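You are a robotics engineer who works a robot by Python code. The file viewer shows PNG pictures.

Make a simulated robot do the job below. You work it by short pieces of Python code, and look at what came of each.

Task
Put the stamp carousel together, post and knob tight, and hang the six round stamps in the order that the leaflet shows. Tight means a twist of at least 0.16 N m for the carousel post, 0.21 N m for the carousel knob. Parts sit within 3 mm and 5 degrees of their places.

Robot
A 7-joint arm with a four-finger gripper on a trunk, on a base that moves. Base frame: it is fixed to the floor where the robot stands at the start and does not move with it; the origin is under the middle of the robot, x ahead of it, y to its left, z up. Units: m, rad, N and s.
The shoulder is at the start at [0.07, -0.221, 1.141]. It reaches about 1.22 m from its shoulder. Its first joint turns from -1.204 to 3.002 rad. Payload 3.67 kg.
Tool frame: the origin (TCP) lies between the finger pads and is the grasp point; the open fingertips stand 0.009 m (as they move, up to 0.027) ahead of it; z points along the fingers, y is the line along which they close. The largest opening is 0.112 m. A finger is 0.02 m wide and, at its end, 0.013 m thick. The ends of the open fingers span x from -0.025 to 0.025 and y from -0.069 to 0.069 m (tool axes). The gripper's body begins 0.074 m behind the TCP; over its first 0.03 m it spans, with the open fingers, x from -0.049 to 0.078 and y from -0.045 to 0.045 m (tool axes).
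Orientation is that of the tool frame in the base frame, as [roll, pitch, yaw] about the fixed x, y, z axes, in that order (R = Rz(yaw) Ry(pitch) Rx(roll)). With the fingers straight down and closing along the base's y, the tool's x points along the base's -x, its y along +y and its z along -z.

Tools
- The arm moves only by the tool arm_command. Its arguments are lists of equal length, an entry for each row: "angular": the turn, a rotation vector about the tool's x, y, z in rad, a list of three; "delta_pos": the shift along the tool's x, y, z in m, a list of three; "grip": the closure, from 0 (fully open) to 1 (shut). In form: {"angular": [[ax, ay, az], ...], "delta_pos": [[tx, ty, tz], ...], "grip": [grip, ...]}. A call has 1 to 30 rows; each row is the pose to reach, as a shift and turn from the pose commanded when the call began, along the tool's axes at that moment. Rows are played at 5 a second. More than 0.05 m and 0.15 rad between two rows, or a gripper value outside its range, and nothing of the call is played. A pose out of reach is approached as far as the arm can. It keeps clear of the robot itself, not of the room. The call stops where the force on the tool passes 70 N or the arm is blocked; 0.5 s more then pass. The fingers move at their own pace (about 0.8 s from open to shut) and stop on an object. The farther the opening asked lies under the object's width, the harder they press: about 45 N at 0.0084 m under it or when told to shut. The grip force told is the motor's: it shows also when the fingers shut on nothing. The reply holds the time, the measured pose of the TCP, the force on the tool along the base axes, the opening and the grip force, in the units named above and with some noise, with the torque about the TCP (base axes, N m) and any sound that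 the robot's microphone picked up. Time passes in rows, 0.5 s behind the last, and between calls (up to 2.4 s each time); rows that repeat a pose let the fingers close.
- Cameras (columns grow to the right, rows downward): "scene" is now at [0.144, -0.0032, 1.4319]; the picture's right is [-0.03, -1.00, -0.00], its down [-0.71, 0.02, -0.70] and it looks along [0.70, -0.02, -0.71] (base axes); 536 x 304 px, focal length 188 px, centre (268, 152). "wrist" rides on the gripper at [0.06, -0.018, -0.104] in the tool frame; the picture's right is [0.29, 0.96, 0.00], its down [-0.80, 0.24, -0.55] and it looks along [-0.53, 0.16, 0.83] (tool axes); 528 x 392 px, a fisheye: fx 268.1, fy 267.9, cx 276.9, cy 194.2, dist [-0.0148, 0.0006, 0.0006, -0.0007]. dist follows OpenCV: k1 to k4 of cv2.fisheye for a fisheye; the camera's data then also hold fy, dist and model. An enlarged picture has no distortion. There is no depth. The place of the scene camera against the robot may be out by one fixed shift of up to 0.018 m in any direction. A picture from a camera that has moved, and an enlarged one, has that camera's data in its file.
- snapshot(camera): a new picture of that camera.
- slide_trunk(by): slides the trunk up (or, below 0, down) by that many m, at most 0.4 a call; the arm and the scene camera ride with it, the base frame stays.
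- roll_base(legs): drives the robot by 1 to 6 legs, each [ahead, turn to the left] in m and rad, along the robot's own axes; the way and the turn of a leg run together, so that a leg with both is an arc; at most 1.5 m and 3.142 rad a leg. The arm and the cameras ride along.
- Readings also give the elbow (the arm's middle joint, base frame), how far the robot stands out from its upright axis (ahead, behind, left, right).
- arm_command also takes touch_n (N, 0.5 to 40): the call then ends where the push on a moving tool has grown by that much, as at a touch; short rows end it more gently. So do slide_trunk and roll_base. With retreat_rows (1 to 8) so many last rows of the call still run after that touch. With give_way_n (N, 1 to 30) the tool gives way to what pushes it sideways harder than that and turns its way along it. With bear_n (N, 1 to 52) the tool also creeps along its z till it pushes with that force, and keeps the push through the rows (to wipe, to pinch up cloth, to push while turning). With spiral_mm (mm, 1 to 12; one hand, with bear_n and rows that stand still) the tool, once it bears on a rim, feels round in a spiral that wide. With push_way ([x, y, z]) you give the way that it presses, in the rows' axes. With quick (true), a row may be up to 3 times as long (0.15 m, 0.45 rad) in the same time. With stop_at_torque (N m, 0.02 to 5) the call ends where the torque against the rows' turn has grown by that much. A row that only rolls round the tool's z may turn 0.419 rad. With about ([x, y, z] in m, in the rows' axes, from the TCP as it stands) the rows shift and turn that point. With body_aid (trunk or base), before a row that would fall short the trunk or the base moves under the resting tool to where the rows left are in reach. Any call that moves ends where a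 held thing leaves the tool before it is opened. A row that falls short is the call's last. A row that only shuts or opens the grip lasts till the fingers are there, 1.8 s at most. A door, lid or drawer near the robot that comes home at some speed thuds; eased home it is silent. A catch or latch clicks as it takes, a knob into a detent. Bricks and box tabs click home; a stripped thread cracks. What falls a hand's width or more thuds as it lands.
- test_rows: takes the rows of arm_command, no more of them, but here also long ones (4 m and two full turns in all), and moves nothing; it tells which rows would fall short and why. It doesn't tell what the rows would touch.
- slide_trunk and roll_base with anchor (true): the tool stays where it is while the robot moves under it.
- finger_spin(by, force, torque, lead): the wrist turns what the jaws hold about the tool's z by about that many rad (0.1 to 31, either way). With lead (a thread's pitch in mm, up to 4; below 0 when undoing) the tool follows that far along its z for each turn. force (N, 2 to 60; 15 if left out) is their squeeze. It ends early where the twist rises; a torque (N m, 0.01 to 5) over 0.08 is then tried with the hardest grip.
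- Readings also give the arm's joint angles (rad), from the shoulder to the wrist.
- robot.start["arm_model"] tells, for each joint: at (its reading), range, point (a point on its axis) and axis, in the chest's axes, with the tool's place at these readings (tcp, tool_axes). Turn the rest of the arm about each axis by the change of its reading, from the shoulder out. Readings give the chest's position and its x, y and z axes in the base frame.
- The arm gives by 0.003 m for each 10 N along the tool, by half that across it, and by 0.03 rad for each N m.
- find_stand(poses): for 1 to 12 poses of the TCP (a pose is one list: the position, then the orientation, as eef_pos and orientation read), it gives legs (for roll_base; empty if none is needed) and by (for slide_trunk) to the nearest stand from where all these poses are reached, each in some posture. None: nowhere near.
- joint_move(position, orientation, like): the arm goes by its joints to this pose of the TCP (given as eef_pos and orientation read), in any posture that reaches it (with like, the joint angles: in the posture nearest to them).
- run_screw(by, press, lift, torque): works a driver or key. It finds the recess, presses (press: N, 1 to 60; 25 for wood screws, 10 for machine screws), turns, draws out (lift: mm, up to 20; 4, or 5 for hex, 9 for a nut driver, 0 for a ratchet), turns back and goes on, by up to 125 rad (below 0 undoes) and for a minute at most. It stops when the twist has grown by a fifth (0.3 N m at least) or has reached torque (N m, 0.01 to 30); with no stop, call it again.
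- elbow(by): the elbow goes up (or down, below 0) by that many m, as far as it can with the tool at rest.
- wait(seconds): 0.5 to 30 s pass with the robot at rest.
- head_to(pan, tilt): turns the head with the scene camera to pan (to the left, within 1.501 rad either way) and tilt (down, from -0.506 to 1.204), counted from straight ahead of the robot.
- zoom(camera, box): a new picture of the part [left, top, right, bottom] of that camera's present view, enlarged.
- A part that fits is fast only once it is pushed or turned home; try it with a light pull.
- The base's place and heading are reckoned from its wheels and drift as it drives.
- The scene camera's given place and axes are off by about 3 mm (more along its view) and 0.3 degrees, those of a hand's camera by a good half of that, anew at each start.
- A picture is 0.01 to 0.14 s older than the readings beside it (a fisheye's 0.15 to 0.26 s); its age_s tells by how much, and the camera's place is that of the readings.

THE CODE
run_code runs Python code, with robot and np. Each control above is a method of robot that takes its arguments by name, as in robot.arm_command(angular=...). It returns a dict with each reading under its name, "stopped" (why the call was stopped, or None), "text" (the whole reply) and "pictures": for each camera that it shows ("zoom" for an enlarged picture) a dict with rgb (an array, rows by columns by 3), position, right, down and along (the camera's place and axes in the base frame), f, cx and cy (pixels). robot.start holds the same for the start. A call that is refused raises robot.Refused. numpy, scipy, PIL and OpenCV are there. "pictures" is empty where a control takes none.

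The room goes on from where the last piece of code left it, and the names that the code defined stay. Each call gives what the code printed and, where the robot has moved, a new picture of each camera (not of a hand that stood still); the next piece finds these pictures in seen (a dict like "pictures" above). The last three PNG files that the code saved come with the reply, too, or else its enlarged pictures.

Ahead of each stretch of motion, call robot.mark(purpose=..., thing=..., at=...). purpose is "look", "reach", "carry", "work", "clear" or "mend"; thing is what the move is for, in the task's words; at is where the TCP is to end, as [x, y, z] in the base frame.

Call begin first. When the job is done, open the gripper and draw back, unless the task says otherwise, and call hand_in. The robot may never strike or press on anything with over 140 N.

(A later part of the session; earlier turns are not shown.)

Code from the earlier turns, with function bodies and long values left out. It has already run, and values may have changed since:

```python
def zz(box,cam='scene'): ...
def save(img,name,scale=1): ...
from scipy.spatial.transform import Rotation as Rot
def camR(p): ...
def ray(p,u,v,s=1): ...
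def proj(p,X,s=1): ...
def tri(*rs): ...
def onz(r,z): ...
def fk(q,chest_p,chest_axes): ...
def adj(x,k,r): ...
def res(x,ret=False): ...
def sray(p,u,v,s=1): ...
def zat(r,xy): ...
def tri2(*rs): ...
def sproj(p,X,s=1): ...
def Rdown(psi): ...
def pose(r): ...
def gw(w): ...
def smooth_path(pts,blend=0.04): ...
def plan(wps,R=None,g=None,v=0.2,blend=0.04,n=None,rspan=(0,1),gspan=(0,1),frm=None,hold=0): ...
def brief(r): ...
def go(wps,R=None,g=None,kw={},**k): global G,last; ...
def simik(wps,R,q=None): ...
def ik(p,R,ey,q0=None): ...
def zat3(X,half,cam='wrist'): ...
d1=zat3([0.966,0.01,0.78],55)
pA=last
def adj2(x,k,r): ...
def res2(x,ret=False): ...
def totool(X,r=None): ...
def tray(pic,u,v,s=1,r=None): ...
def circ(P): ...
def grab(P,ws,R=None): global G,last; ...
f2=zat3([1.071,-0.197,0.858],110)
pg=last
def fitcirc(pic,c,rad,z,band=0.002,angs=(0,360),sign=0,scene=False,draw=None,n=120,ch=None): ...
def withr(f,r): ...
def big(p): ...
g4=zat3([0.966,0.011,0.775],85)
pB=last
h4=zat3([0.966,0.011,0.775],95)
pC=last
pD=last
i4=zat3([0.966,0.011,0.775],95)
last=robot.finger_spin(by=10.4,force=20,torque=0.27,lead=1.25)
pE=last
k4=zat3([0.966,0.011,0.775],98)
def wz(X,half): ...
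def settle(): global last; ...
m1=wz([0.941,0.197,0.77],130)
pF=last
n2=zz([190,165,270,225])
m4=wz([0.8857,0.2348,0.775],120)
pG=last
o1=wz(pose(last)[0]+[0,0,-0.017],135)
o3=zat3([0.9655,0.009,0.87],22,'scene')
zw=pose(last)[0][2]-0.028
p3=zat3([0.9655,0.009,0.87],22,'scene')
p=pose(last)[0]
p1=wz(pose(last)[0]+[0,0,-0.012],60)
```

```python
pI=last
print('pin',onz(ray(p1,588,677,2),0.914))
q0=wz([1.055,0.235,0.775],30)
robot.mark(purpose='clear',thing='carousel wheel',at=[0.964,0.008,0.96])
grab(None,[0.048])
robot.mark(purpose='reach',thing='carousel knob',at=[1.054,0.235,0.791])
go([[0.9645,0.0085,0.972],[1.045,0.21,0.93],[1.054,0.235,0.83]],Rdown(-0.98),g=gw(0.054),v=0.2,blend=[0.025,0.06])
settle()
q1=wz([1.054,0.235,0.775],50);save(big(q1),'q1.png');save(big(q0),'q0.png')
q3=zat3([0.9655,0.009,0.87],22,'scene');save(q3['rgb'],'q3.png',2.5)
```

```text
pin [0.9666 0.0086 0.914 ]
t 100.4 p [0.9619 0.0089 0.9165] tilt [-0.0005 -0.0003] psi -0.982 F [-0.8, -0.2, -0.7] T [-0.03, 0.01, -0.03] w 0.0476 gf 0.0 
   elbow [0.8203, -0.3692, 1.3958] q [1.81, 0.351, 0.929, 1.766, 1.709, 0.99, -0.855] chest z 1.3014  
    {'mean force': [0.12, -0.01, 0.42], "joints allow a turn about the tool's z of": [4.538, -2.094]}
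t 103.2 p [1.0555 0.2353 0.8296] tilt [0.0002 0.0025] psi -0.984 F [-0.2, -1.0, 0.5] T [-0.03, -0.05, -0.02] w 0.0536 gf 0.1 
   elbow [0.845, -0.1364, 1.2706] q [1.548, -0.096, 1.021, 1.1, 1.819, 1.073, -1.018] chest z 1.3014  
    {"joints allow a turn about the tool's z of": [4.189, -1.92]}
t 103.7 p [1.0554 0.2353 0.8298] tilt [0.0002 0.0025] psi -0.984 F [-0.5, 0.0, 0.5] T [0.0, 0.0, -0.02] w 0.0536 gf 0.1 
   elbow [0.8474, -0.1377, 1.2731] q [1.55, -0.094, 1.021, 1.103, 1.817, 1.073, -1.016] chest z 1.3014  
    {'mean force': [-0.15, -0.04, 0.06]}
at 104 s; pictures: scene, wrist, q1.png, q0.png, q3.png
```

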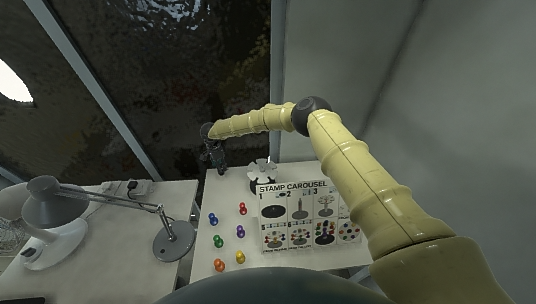

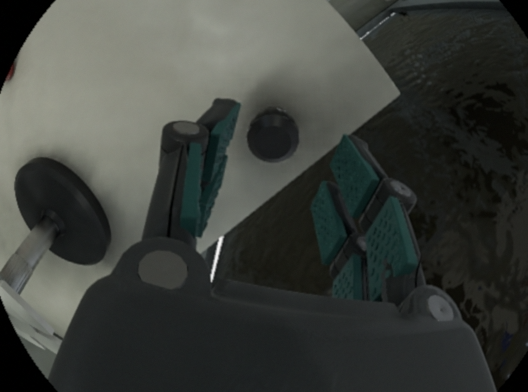

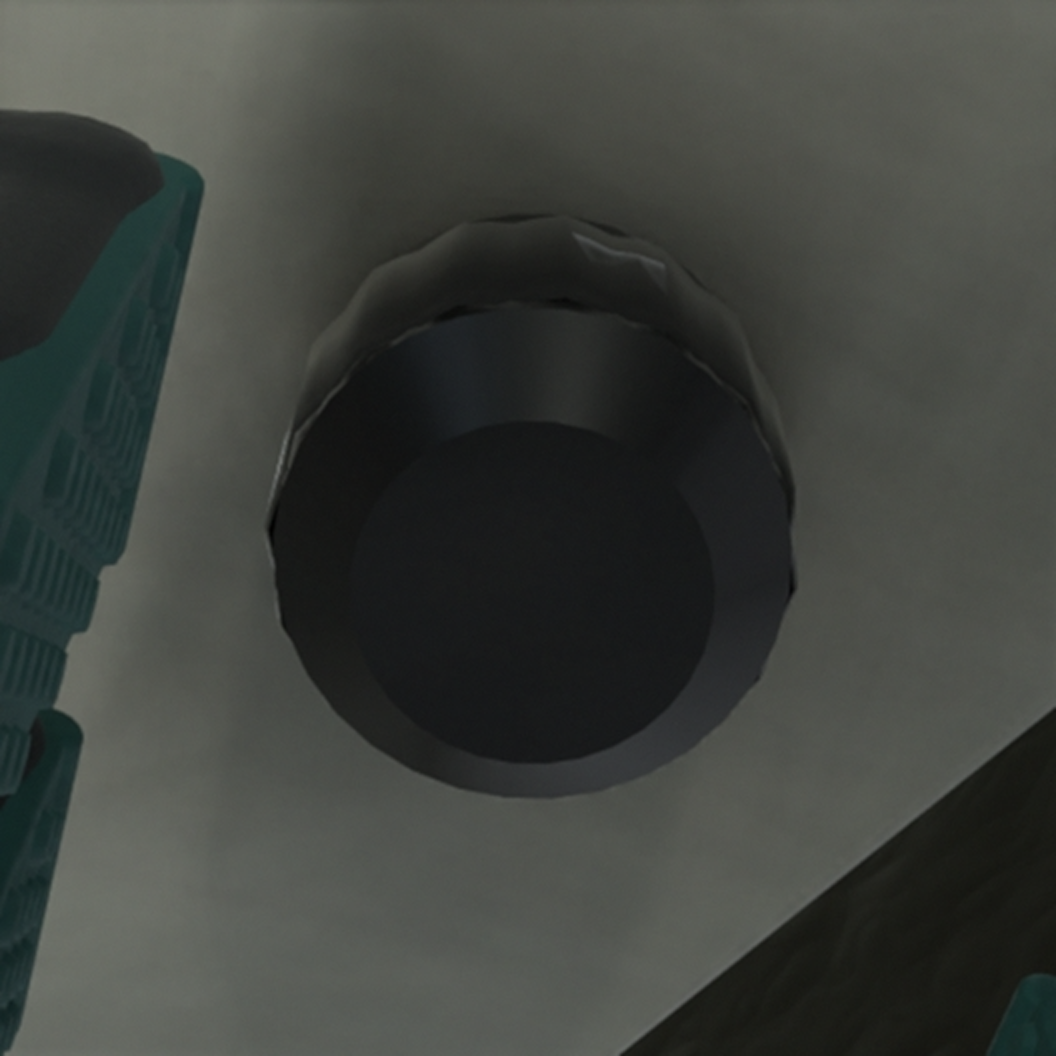

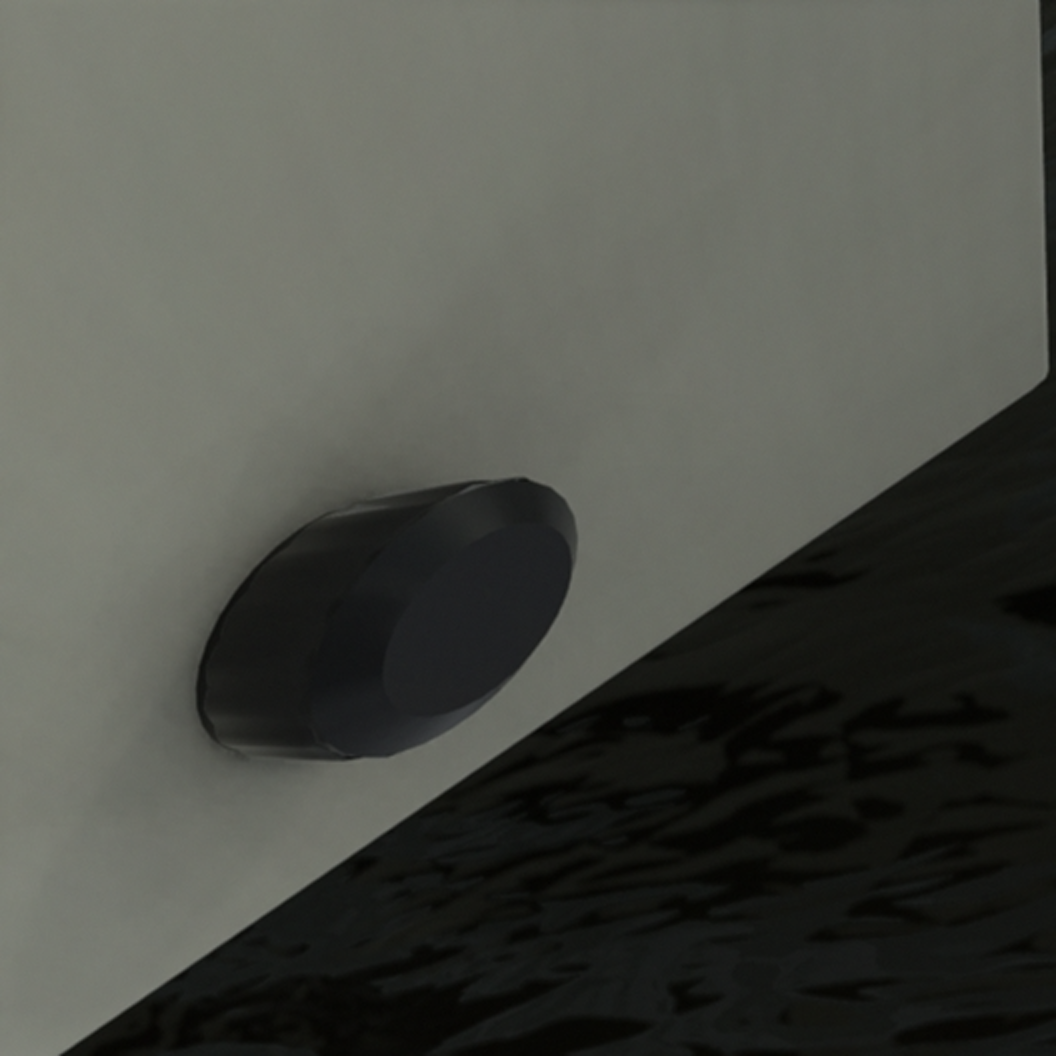

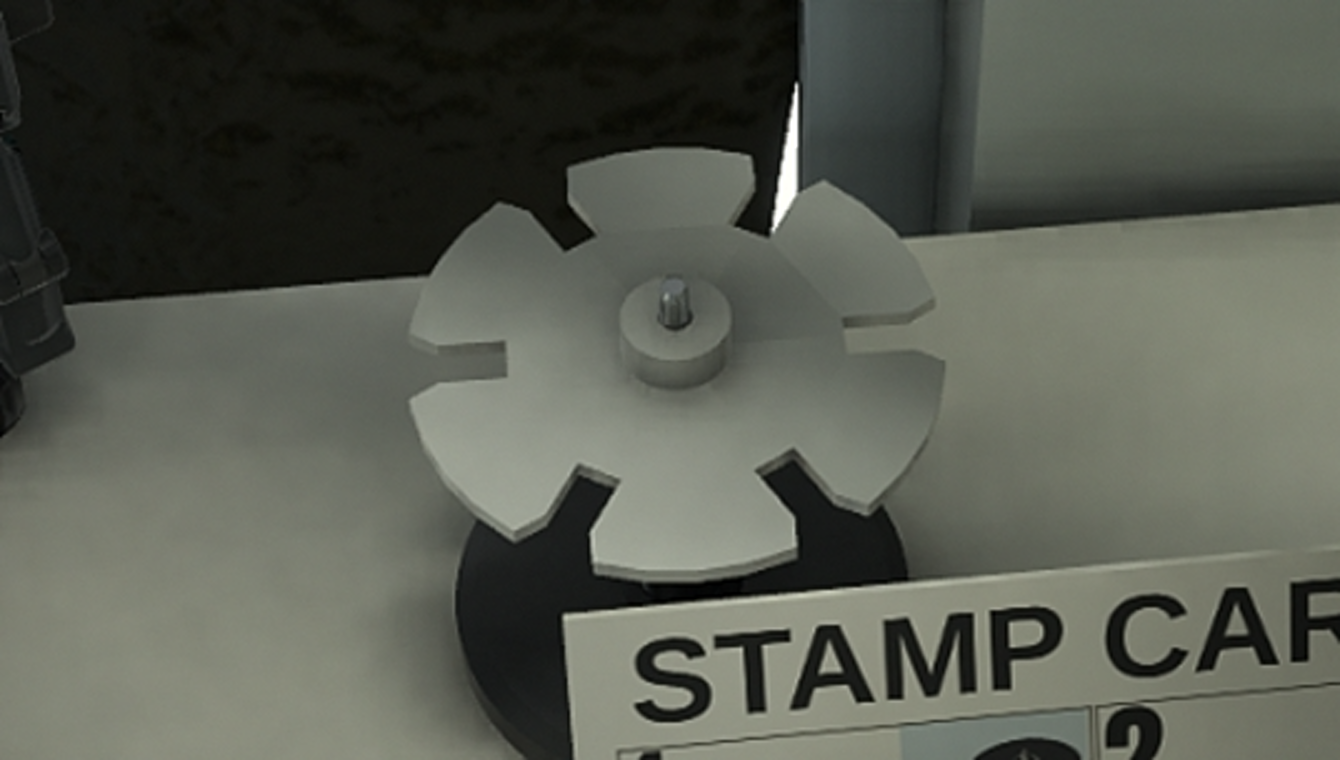

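```python
K,e=tri(ray(q1,532,596,2),ray(q0,476,620,2));print(K,e)
f=fitcirc(q1,K,0.0105,K[2],band=0.0015,sign=1);print(f)
K=onz((f['o'],f['c']-f['o']),0.784);print(K)
go([[K[0],K[1],0.82],[K[0],K[1],0.7895]],Rdown(-0.98),g=gw(0.048),v=0.08,blend=0.005)
grab([K[0],K[1],0.7895],[0.039,0.023],Rdown(-0.98))
pJ=last
q2=wz(K,70);im=big(q2);f=fitcirc(q2,K,0.0105,0.784,band=0.0025,sign=1,draw=im);print(f,totool(f['c']));save(im,'q2.png')
```

```text
[1.0526 0.235  0.7839] [0.0009, 0.0009]
{'c': array([1.0518, 0.2352, 0.7839]), 'r': np.float64(0.011023039462991642), 's': np.float64(2.9071408976215107e-05), 'n': 93, 'o': array([1.0047, 0.2763, 0.933 ])}
[1.0518 0.2352 0.784 ]
t 104.8 p [1.0504 0.236  0.7889] tilt [-0.0019  0.0035] psi -0.975 F [-0.2, 0.9, -0.1] T [-0.04, 0.04, 0.03] w 0.0478 gf 0.0 
   elbow [0.8424, -0.1323, 1.2413] q [1.496, -0.112, 1.004, 1.059, 1.798, 1.049, -1.035] chest z 1.3014  
    {"joints allow a turn about the tool's z of": [4.189, -1.92]}
t 105.9 p [1.0543 0.2349 0.7896] tilt [-0.0008 -0.0053] psi -0.984 F [0.1, 0.1, 0.4] T [-0.02, 0.0, 0.01] w 0.0295 gf 26.2 
   elbow [0.8411, -0.1266, 1.2422] q [1.496, -0.115, 1.002, 1.051, 1.799, 1.056, -1.031] chest z 1.3014  
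    {"joints allow a turn about the tool's z of": [4.189, -1.92]}
{'c': array([1.0515, 0.2363, 0.784 ]), 'r': np.float64(0.009701002044997487), 's': np.float64(6.595436221237024e-05), 'n': 15, 'o': array([1.0038, 0.2744, 0.8943])} [ 0.0027 -0.0015  0.0056]
at 106 s; pictures: scene, wrist, q2.png
```

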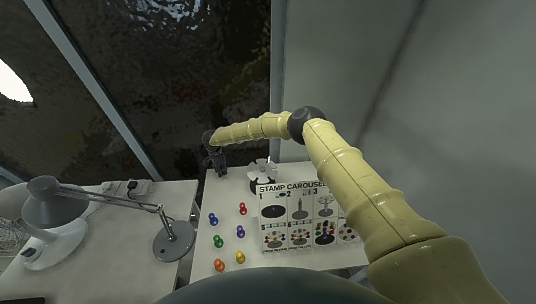

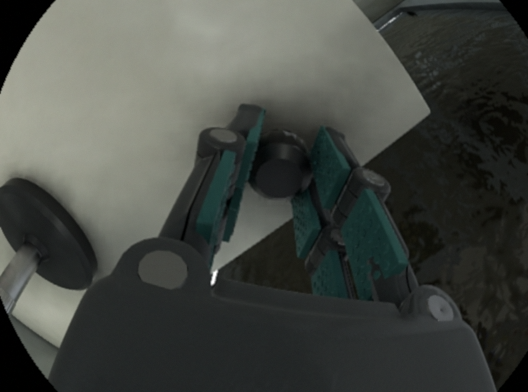

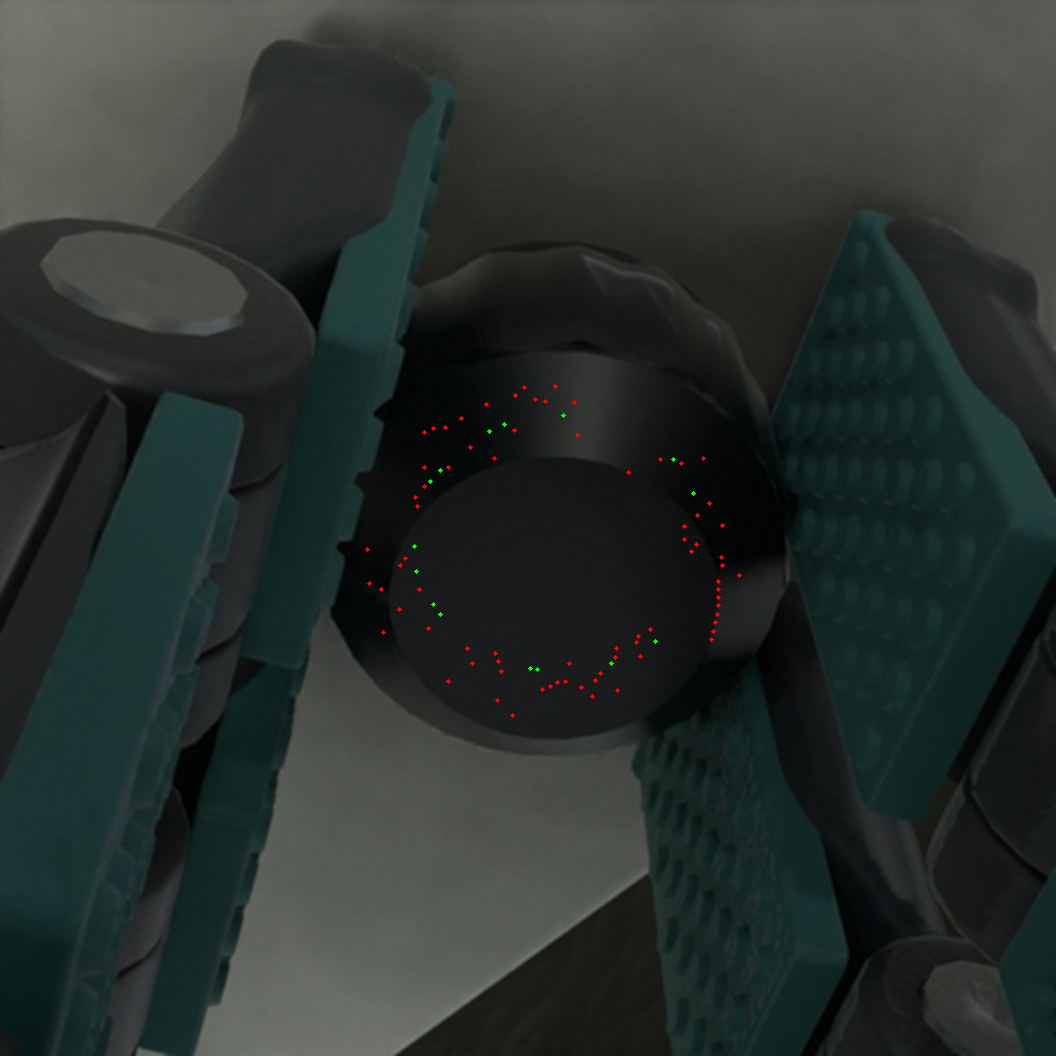

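```python
robot.mark(purpose='carry',thing='carousel knob',at=[0.965,0.009,0.935])
go([[1.05,0.232,0.87],[1.025,0.17,0.975]],Rdown(-0.98),v=0.22,blend=0.04)
q1_=ik([0.9655,0.009,0.972],Rdown(-0.98),-0.24);q0_=np.array(last['joint angles'])
zs=[]
for u in np.linspace(0,1,9):
    P,T,TA=fk(q0_+(q1_-q0_)*u,last['chest position'],last['chest axes']);print(T,TA[:,2],P[3]);zs.append(T[2])
```

```text
t 107.9 p [1.0233 0.1689 0.9762] tilt [0.0041 0.0004] psi -0.978 F [-1.0, -0.4, 0.1] T [-0.01, 0.0, -0.04] w 0.0295 gf 27.1 
   elbow [0.8416, -0.2349, 1.3906] q [1.778, 0.091, 1.072, 1.438, 1.861, 1.134, -0.93] chest z 1.3013  
    {"joints allow a turn about the tool's z of": [4.363, -2.094]}
[1.0259 0.1691 0.9777] [ 0.0042  0.0013 -1.    ] [ 0.8453 -0.2343  1.3915]
[1.015  0.1585 0.9745] [ 0.0008  0.0019 -1.    ] [ 0.8409 -0.2346  1.4136]
[1.0051 0.1447 0.9715] [-0.0033  0.0015 -1.    ] [ 0.8355 -0.235   1.4356]
[0.9961 0.1279 0.9688] [-0.0074  0.0006 -1.    ] [ 0.8292 -0.2355  1.4574]
[0.9882 0.1084 0.9669] [-0.0107 -0.0004 -0.9999] [ 0.8218 -0.2362  1.479 ]
[0.9813 0.0864 0.966 ] [-0.0124 -0.0012 -0.9999] [ 0.8135 -0.237   1.5004]
[0.9753 0.0624 0.9665] [-0.0116 -0.0014 -0.9999] [ 0.8042 -0.2379  1.5215]
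[0.9701 0.0365 0.9684] [-0.0077 -0.001  -1.    ] [ 0.7939 -0.2389  1.5423]
[0.9655 0.009  0.972 ] [ 0.  0. -1.] [ 0.7826 -0.24    1.5627]
at 108 s; pictures: scene, wrist
```

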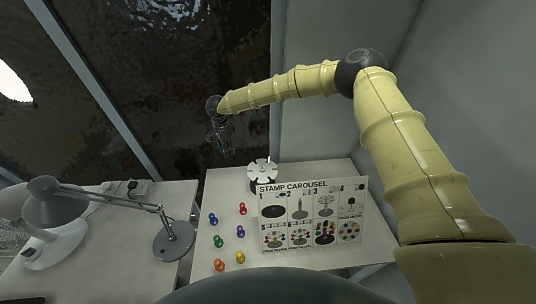

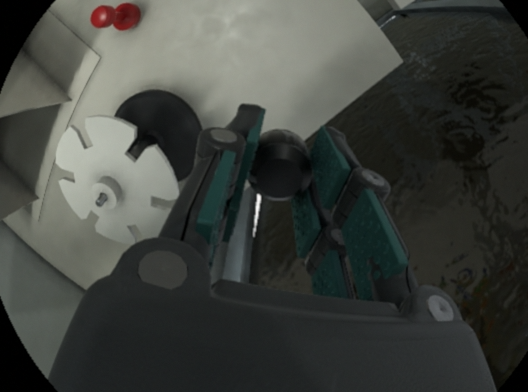

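```python
last=robot.joint_move(position=[0.9655,0.009,0.968],orientation=Rdown(-0.98).as_euler('xyz').tolist(),like=q1_.tolist());brief(last)
settle()
r1=wz([0.9655,0.009,0.895],110);save(big(r1),'r1.png')
r2=wz([0.9655,0.009,0.93],60);save(big(r2),'r2.png')
r3=zat3([0.9655,0.009,0.92],14,'scene');save(r3['rgb'],'r3.png',2.5)
```

```text
t 109.9 p [0.9645 0.0088 0.9672] tilt [-0.0017  0.0036] psi -0.978 F [-0.3, 0.0, -0.6] T [0.03, -0.03, 0.0] w 0.0295 gf 26.5 
   elbow [0.7874, -0.2604, 1.5497] q [2.128, 0.112, 0.574, 1.789, 2.194, 0.677, -1.093] chest z 1.3029  
t 110.4 p [0.9644 0.009  0.9672] tilt [-0.0017  0.0036] psi -0.978 F [-1.0, 0.6, 0.1] T [-0.02, 0.0, 0.0] w 0.0295 gf 26.7 
   elbow [0.7874, -0.2604, 1.5497] q [2.126, 0.112, 0.576, 1.789, 2.194, 0.677, -1.093] chest z 1.3029  
    {'mean force': [0.09, -0.01, 0.2]}
at 110 s; pictures: scene, wrist, r1.png, r2.png, r3.png
```

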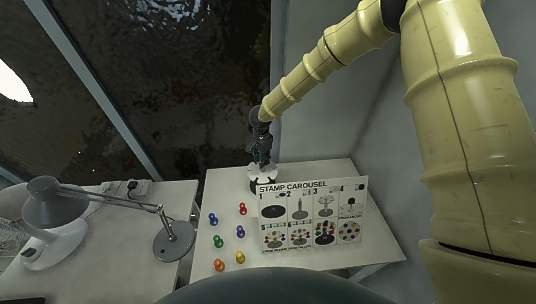

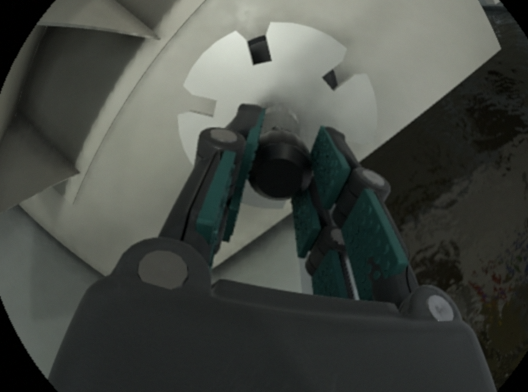

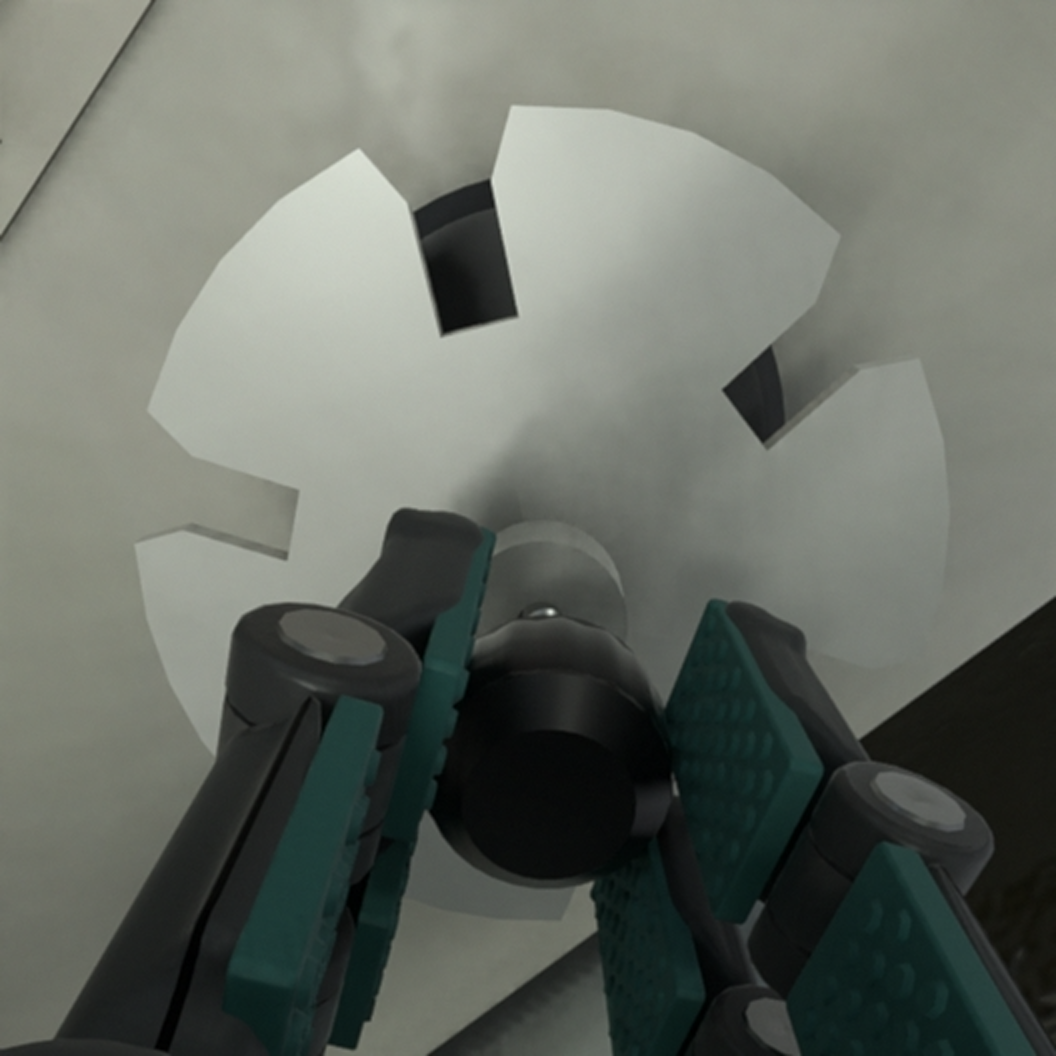

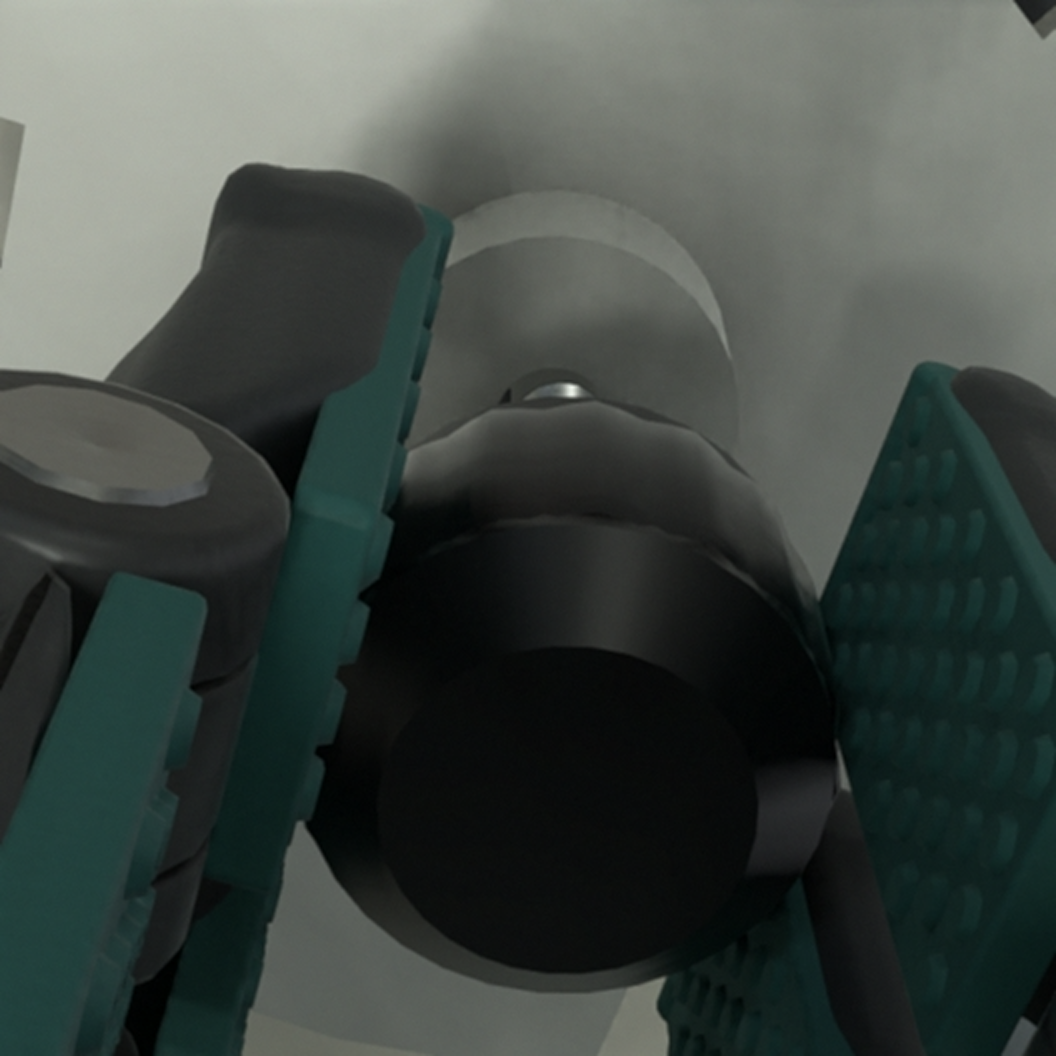

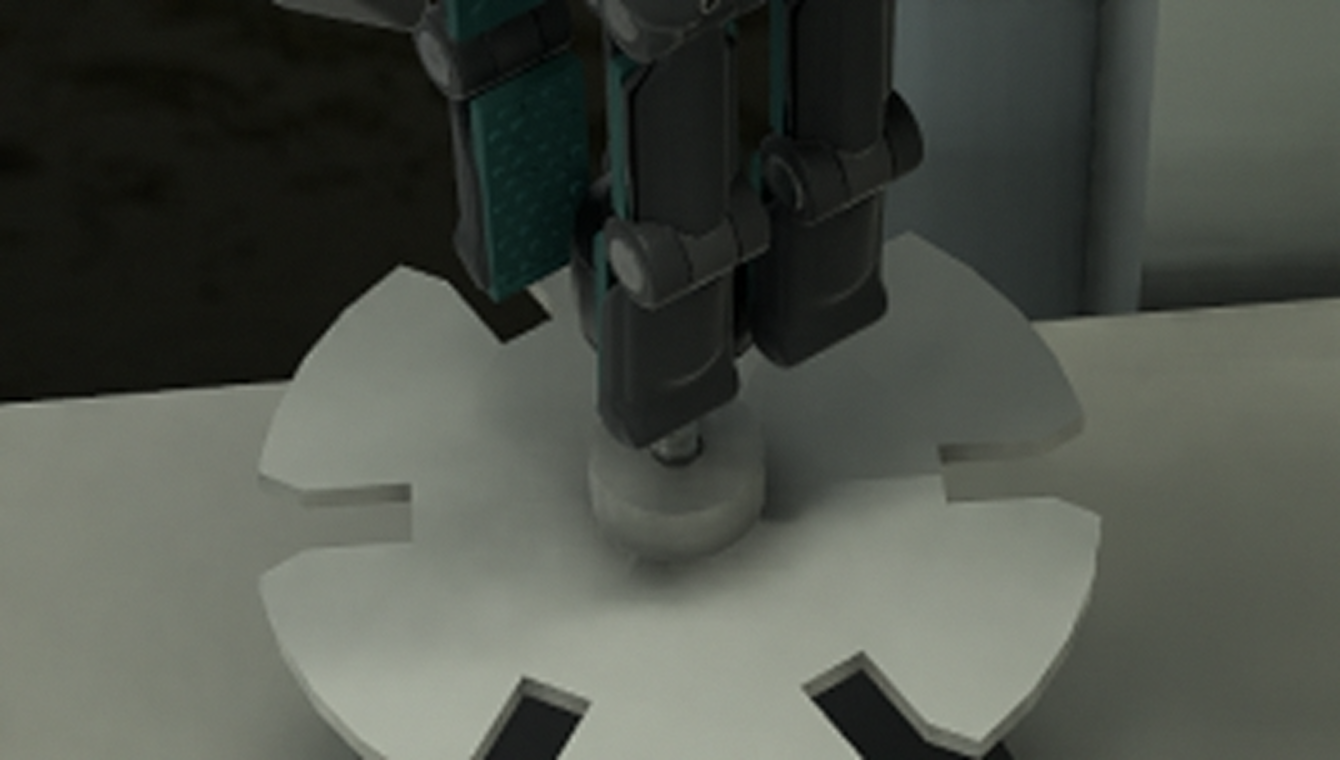

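```python
def circ_r(pic,uvs,z,r,s=2):
    c=circ([onz(ray(pic,*uv,s),z) for uv in uvs]);f=dict(c=np.r_[c[0],z],r=c[1],o=pic['position']);return withr(f,r),c
Wc,c=circ_r(r1,[(440,338),(519,318),(721,389),(767,450),(300,490),(288,561)],0.888,0.04723);print('wheel',Wc,c)
Kc,c=circ_r(r2,[(572,646),(680,680),(740,745),(758,810),(730,895),(650,957),(565,972),(470,948),(400,885),(379,810),(470,677)],0.9616,0.01102);print('knob',Kc,c,totool(Kc))
print('hub',circ_r(r2,[(447,268),(500,245),(560,237),(630,253),(690,295),(728,352),(740,430)],0.901,0.0151))
print([ (np.linalg.norm((onz(ray(r1,*uv,2),Wc[2])-Wc)[:2])).round(4) for uv in [(359,148),(511,106),(841,235),(919,358),(147,410),(135,544),(408,203),(491,178),(816,303),(191,456)]])
print('knob base front',onz(ray(r2,565,399,2),Kc[2]-0.024),np.linalg.norm((onz(ray(r2,565,399,2),Kc[2]-0.024)-Kc)[:2]))
print('on table',np.linalg.norm((onz(ray(q1,530,214,2),0.76)-K)[:2]))
```

```text
wheel [0.9657 0.0095 0.8879] (array([0.9656, 0.0095]), np.float64(0.047200062078829125), np.float64(3.139939049612729e-05))
knob [0.9676 0.0088 0.9609] (array([0.9673, 0.009 ]), np.float64(0.010952146791735756), np.float64(0.00010106146376190987)) [-0.002   0.0025  0.0063]
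hub (array([0.9653, 0.0097, 0.9029]), (array([0.9658, 0.0093]), np.float64(0.015265909962435788), np.float64(2.6690419161692437e-05)))
[np.float64(0.0747), np.float64(0.0746), np.float64(0.0746), np.float64(0.0745), np.float64(0.0747), np.float64(0.0747), np.float64(0.0659), np.float64(0.0662), np.float64(0.0659), np.float64(0.0662)]
knob base front [0.9545 0.0194 0.9369] 0.016855766368882266
on table 0.016420494932610073
at 110 s; pictures: none, as the robot has not moved
```

```python
pK=last;p=pose(last)[0]
go([p+[-0.0012,0.0005,-0.010],p+[-0.0012,0.0005,-0.039]],None,v=0.022,blend=0.003,kw=dict(touch_n=5))
r2=wz([0.9655,0.009,0.915],60);save(big(r2),'r2.png')
r3=zat3([0.9655,0.009,0.92],14,'scene');save(r3['rgb'],'r3.png',2.5)
```

```text
t 113.0 p [0.9655 0.0092 0.9375] tilt [-0.0017  0.0036] psi -0.978 F [-0.1, -0.4, -0.1] T [-0.06, 0.03, -0.04] w 0.0295 gf 26.6 
   elbow [0.7986, -0.2489, 1.5333] q [2.082, 0.098, 0.56, 1.773, 2.161, 0.648, -1.07] chest z 1.3028 STOP stopped in row 10: the force on the tool changed by as much as was asked; the commanded pose now lies on the row's line, as far along as the tool got
    {"joints allow a turn about the tool's z of": [4.538, -2.094], 'stopped in row 10': "the force on the tool changed by as much as was asked; the commanded pose now lies on the row's line, as far along as the tool got"}
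at 113 s; pictures: scene, wrist, r2.png, r3.png
```

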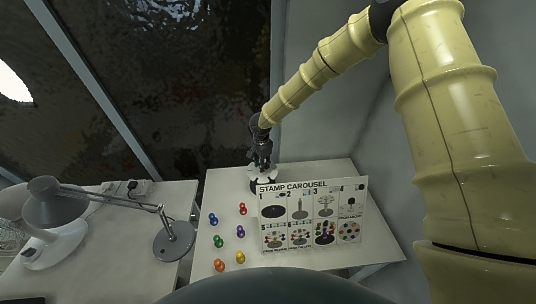

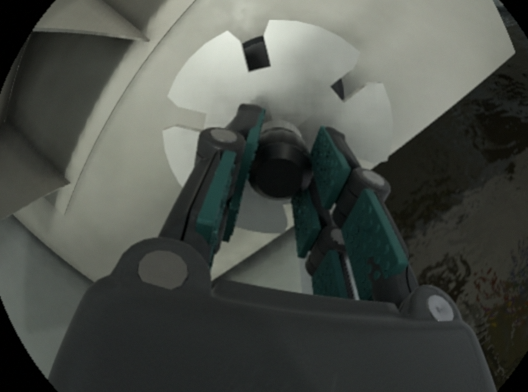

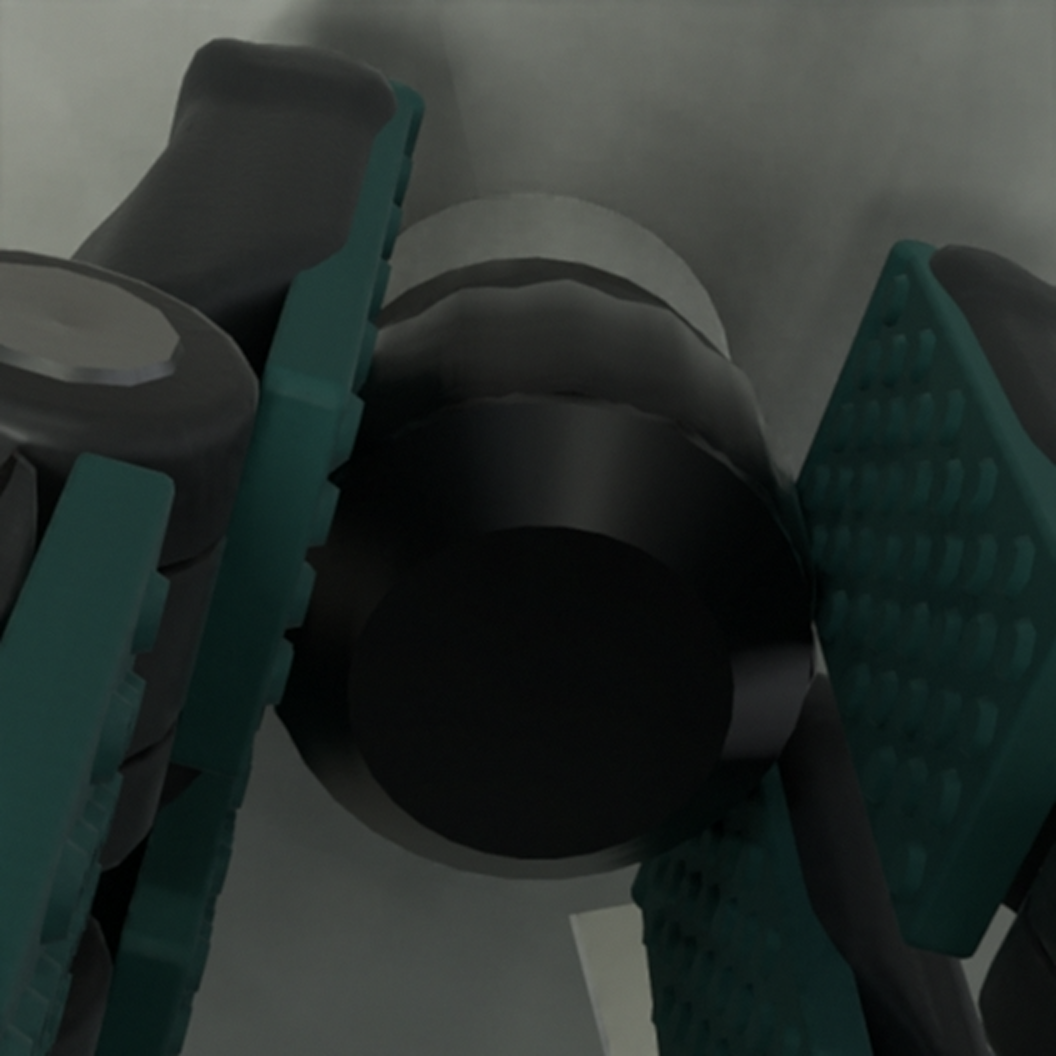

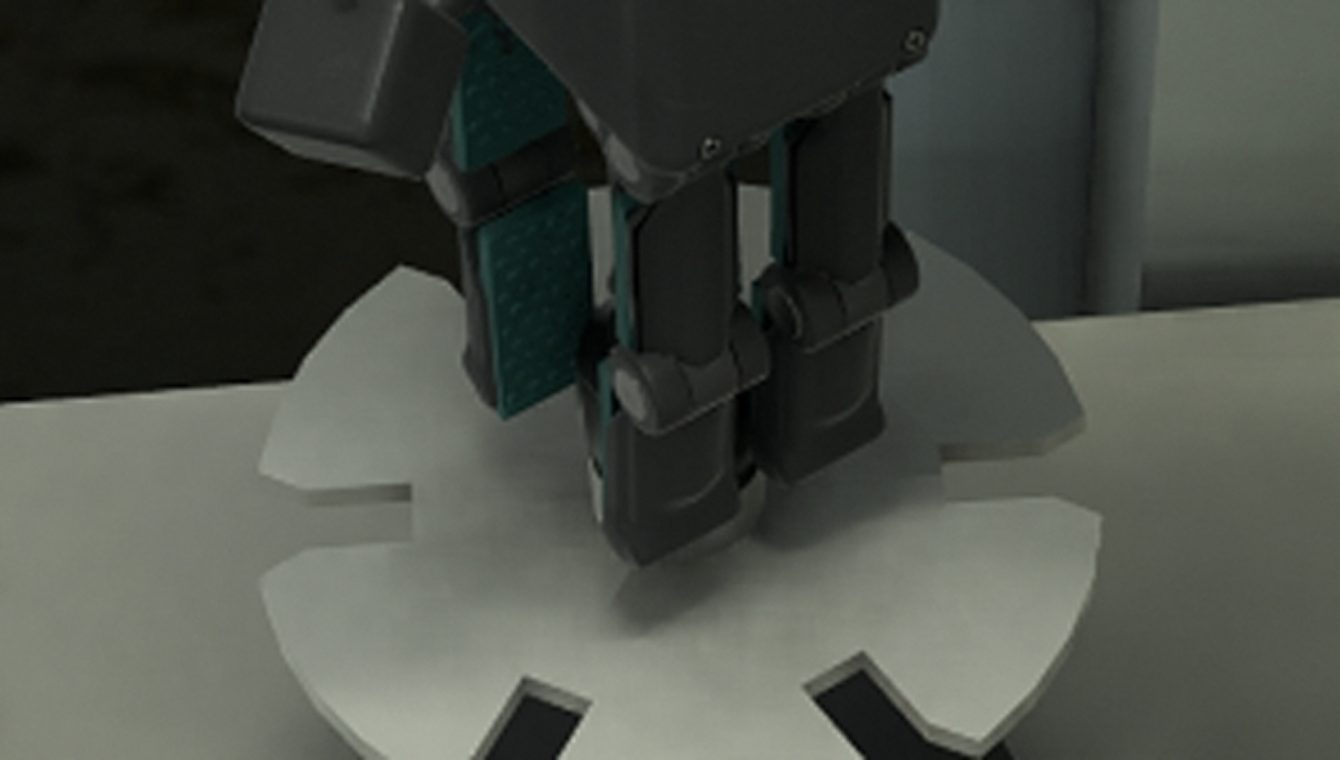

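```python
Kc0,c=circ_r(r2,[(545,525),(655,562),(733,690),(700,790),(620,845),(540,859),(440,833),(349,690)],0.931,0.01102);print('knob before',Kc0)
robot.mark(purpose='work',thing='carousel knob',at=[0.9655,0.009,0.932])
last=robot.finger_spin(by=12.5,force=20,torque=0.31,lead=1.25);print(last['text'])
r4=wz([0.9655,0.009,0.915],60);save(np.clip(big(r4).astype(float)*2,0,255).astype(np.uint8),'r4.png')
r3=zat3([0.9655,0.009,0.92],14,'scene');save(r3['rgb'],'r3.png',2.5)
```

```text
knob before [0.966  0.0078 0.9307]
time_s: 138.7
eef_pos: [0.9657, 0.0082, 0.9368]
orientation: [3.139, -0.004, -0.922]
wrist_force: [1.0, 0.1, -0.4]
mean force: [-0.49, -0.16, -0.97]
wrist_torque: [0.0, -0.01, 0.0]
grip_width: 0.0445
grasp_force: 0.0
joint angles: [2.032, 0.164, 0.644, 1.772, 2.028, 0.731, 2.098]
elbow: [0.8046, -0.282, 1.5029]
trunk travel left (down, up): [-0.75, 0.09]
robot x, y, heading: [0.2628, -0.0001, 0.002]
stands out: [0.781, 0.28, 0.3, 0.367]
chest position: [0.2598, 0.0002, 1.3032]
chest axes: [[1.0, 0.0021, -0.0002], [-0.0021, 1.0, 0.0001], [0.0002, -0.0001, 1.0]]
head pan, tilt: [-0.033, 0.791]
fingers rolled: 12.497
strokes: 5
at 139 s; pictures: scene, wrist, r4.png, r3.png
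```

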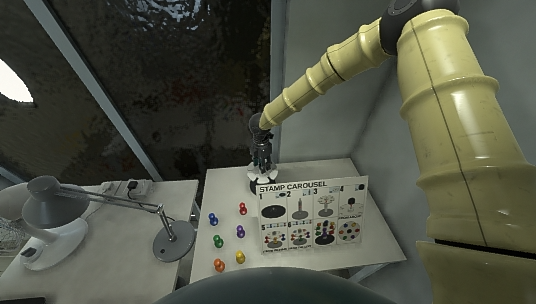

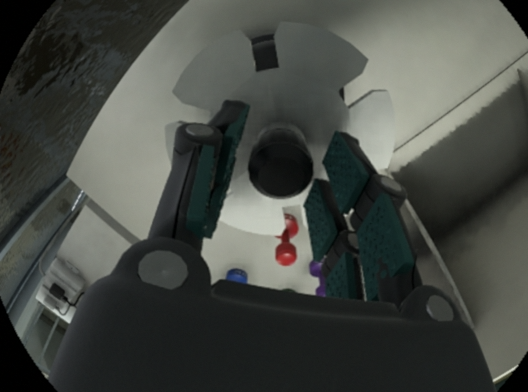

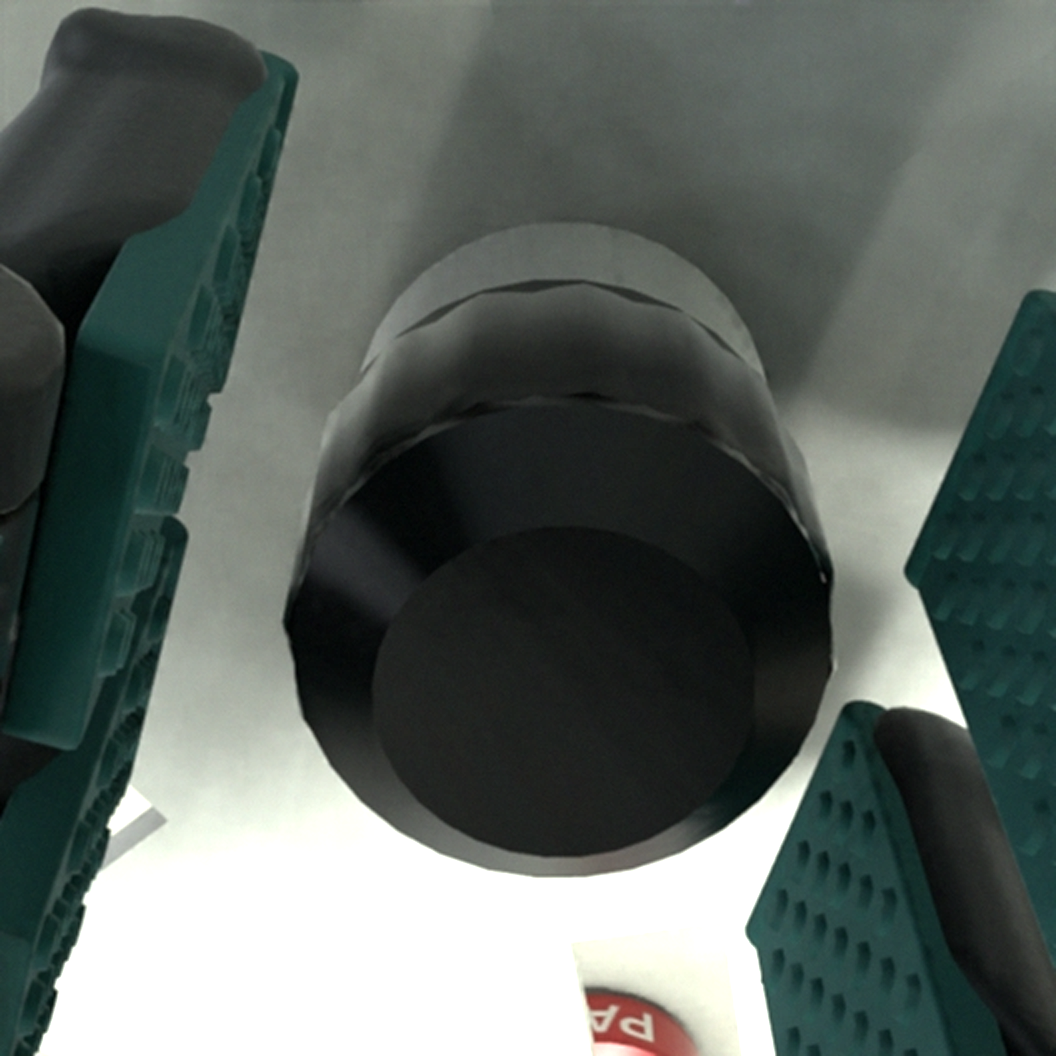

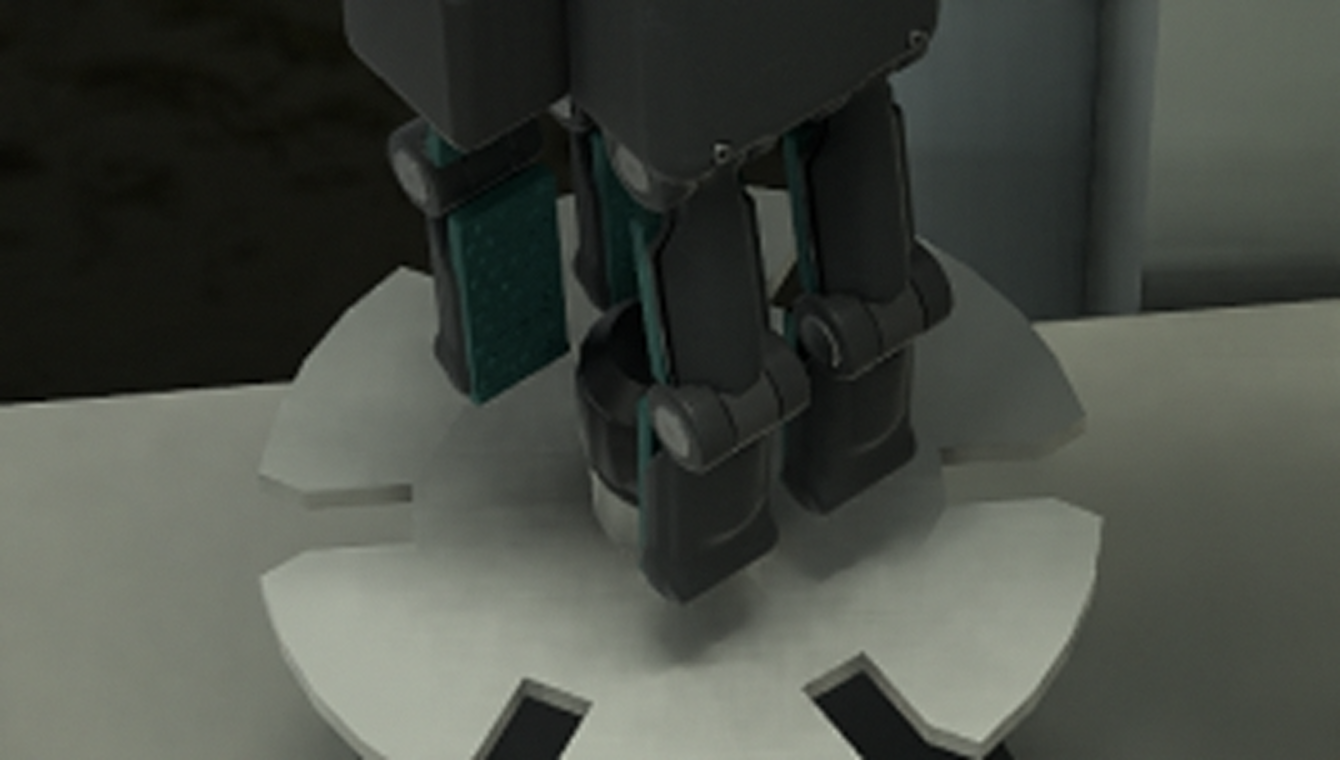

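```python
Kc1,c=circ_r(r4,[(565,526),(680,563),(754,690),(720,787),(640,843),(560,857),(455,828),(373,690),(440,568)],0.929,0.01102);print('knob now',Kc1)
last=robot.finger_spin(by=22,force=20,torque=0.31,lead=1.25);print(last['text'])
r5=wz([0.9655,0.009,0.912],60);save(np.clip(big(r5).astype(float)*2,0,255).astype(np.uint8),'r5.png')
r6=wz([0.9655,0.009,0.895],125);save(big(r6),'r6.png')
r3=zat3([0.9655,0.009,0.92],14,'scene');save(r3['rgb'],'r3.png',2.5)
```

```text
knob now [0.9635 0.01   0.9279]
time_s: 174.4
eef_pos: [0.964, 0.0084, 0.9318]
orientation: [3.137, -0.002, -0.475]
wrist_force: [-0.5, -0.5, -0.4]
mean force: [-0.64, 0.09, 0.15]
wrist_torque: [0.01, 0.03, 0.0]
grip_width: 0.0445
grasp_force: 0.9
joint angles: [1.962, 0.241, 0.745, 1.77, 1.902, 0.829, 1.712]
elbow: [0.8111, -0.3185, 1.4703]
trunk travel left (down, up): [-0.75, 0.09]
robot x, y, heading: [0.2628, -0.0001, 0.002]
stands out: [0.791, 0.28, 0.3, 0.407]
chest position: [0.2598, -0.0, 1.3025]
chest axes: [[1.0, 0.0019, -0.0003], [-0.0019, 1.0, 0.0003], [0.0003, -0.0003, 1.0]]
head pan, tilt: [-0.033, 0.791]
fingers rolled: 13.107
strokes: 6
stopped: the twist at the wrist rose to the torque asked for
at 174 s; pictures: scene, wrist, r5.png, r6.png, r3.png
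```

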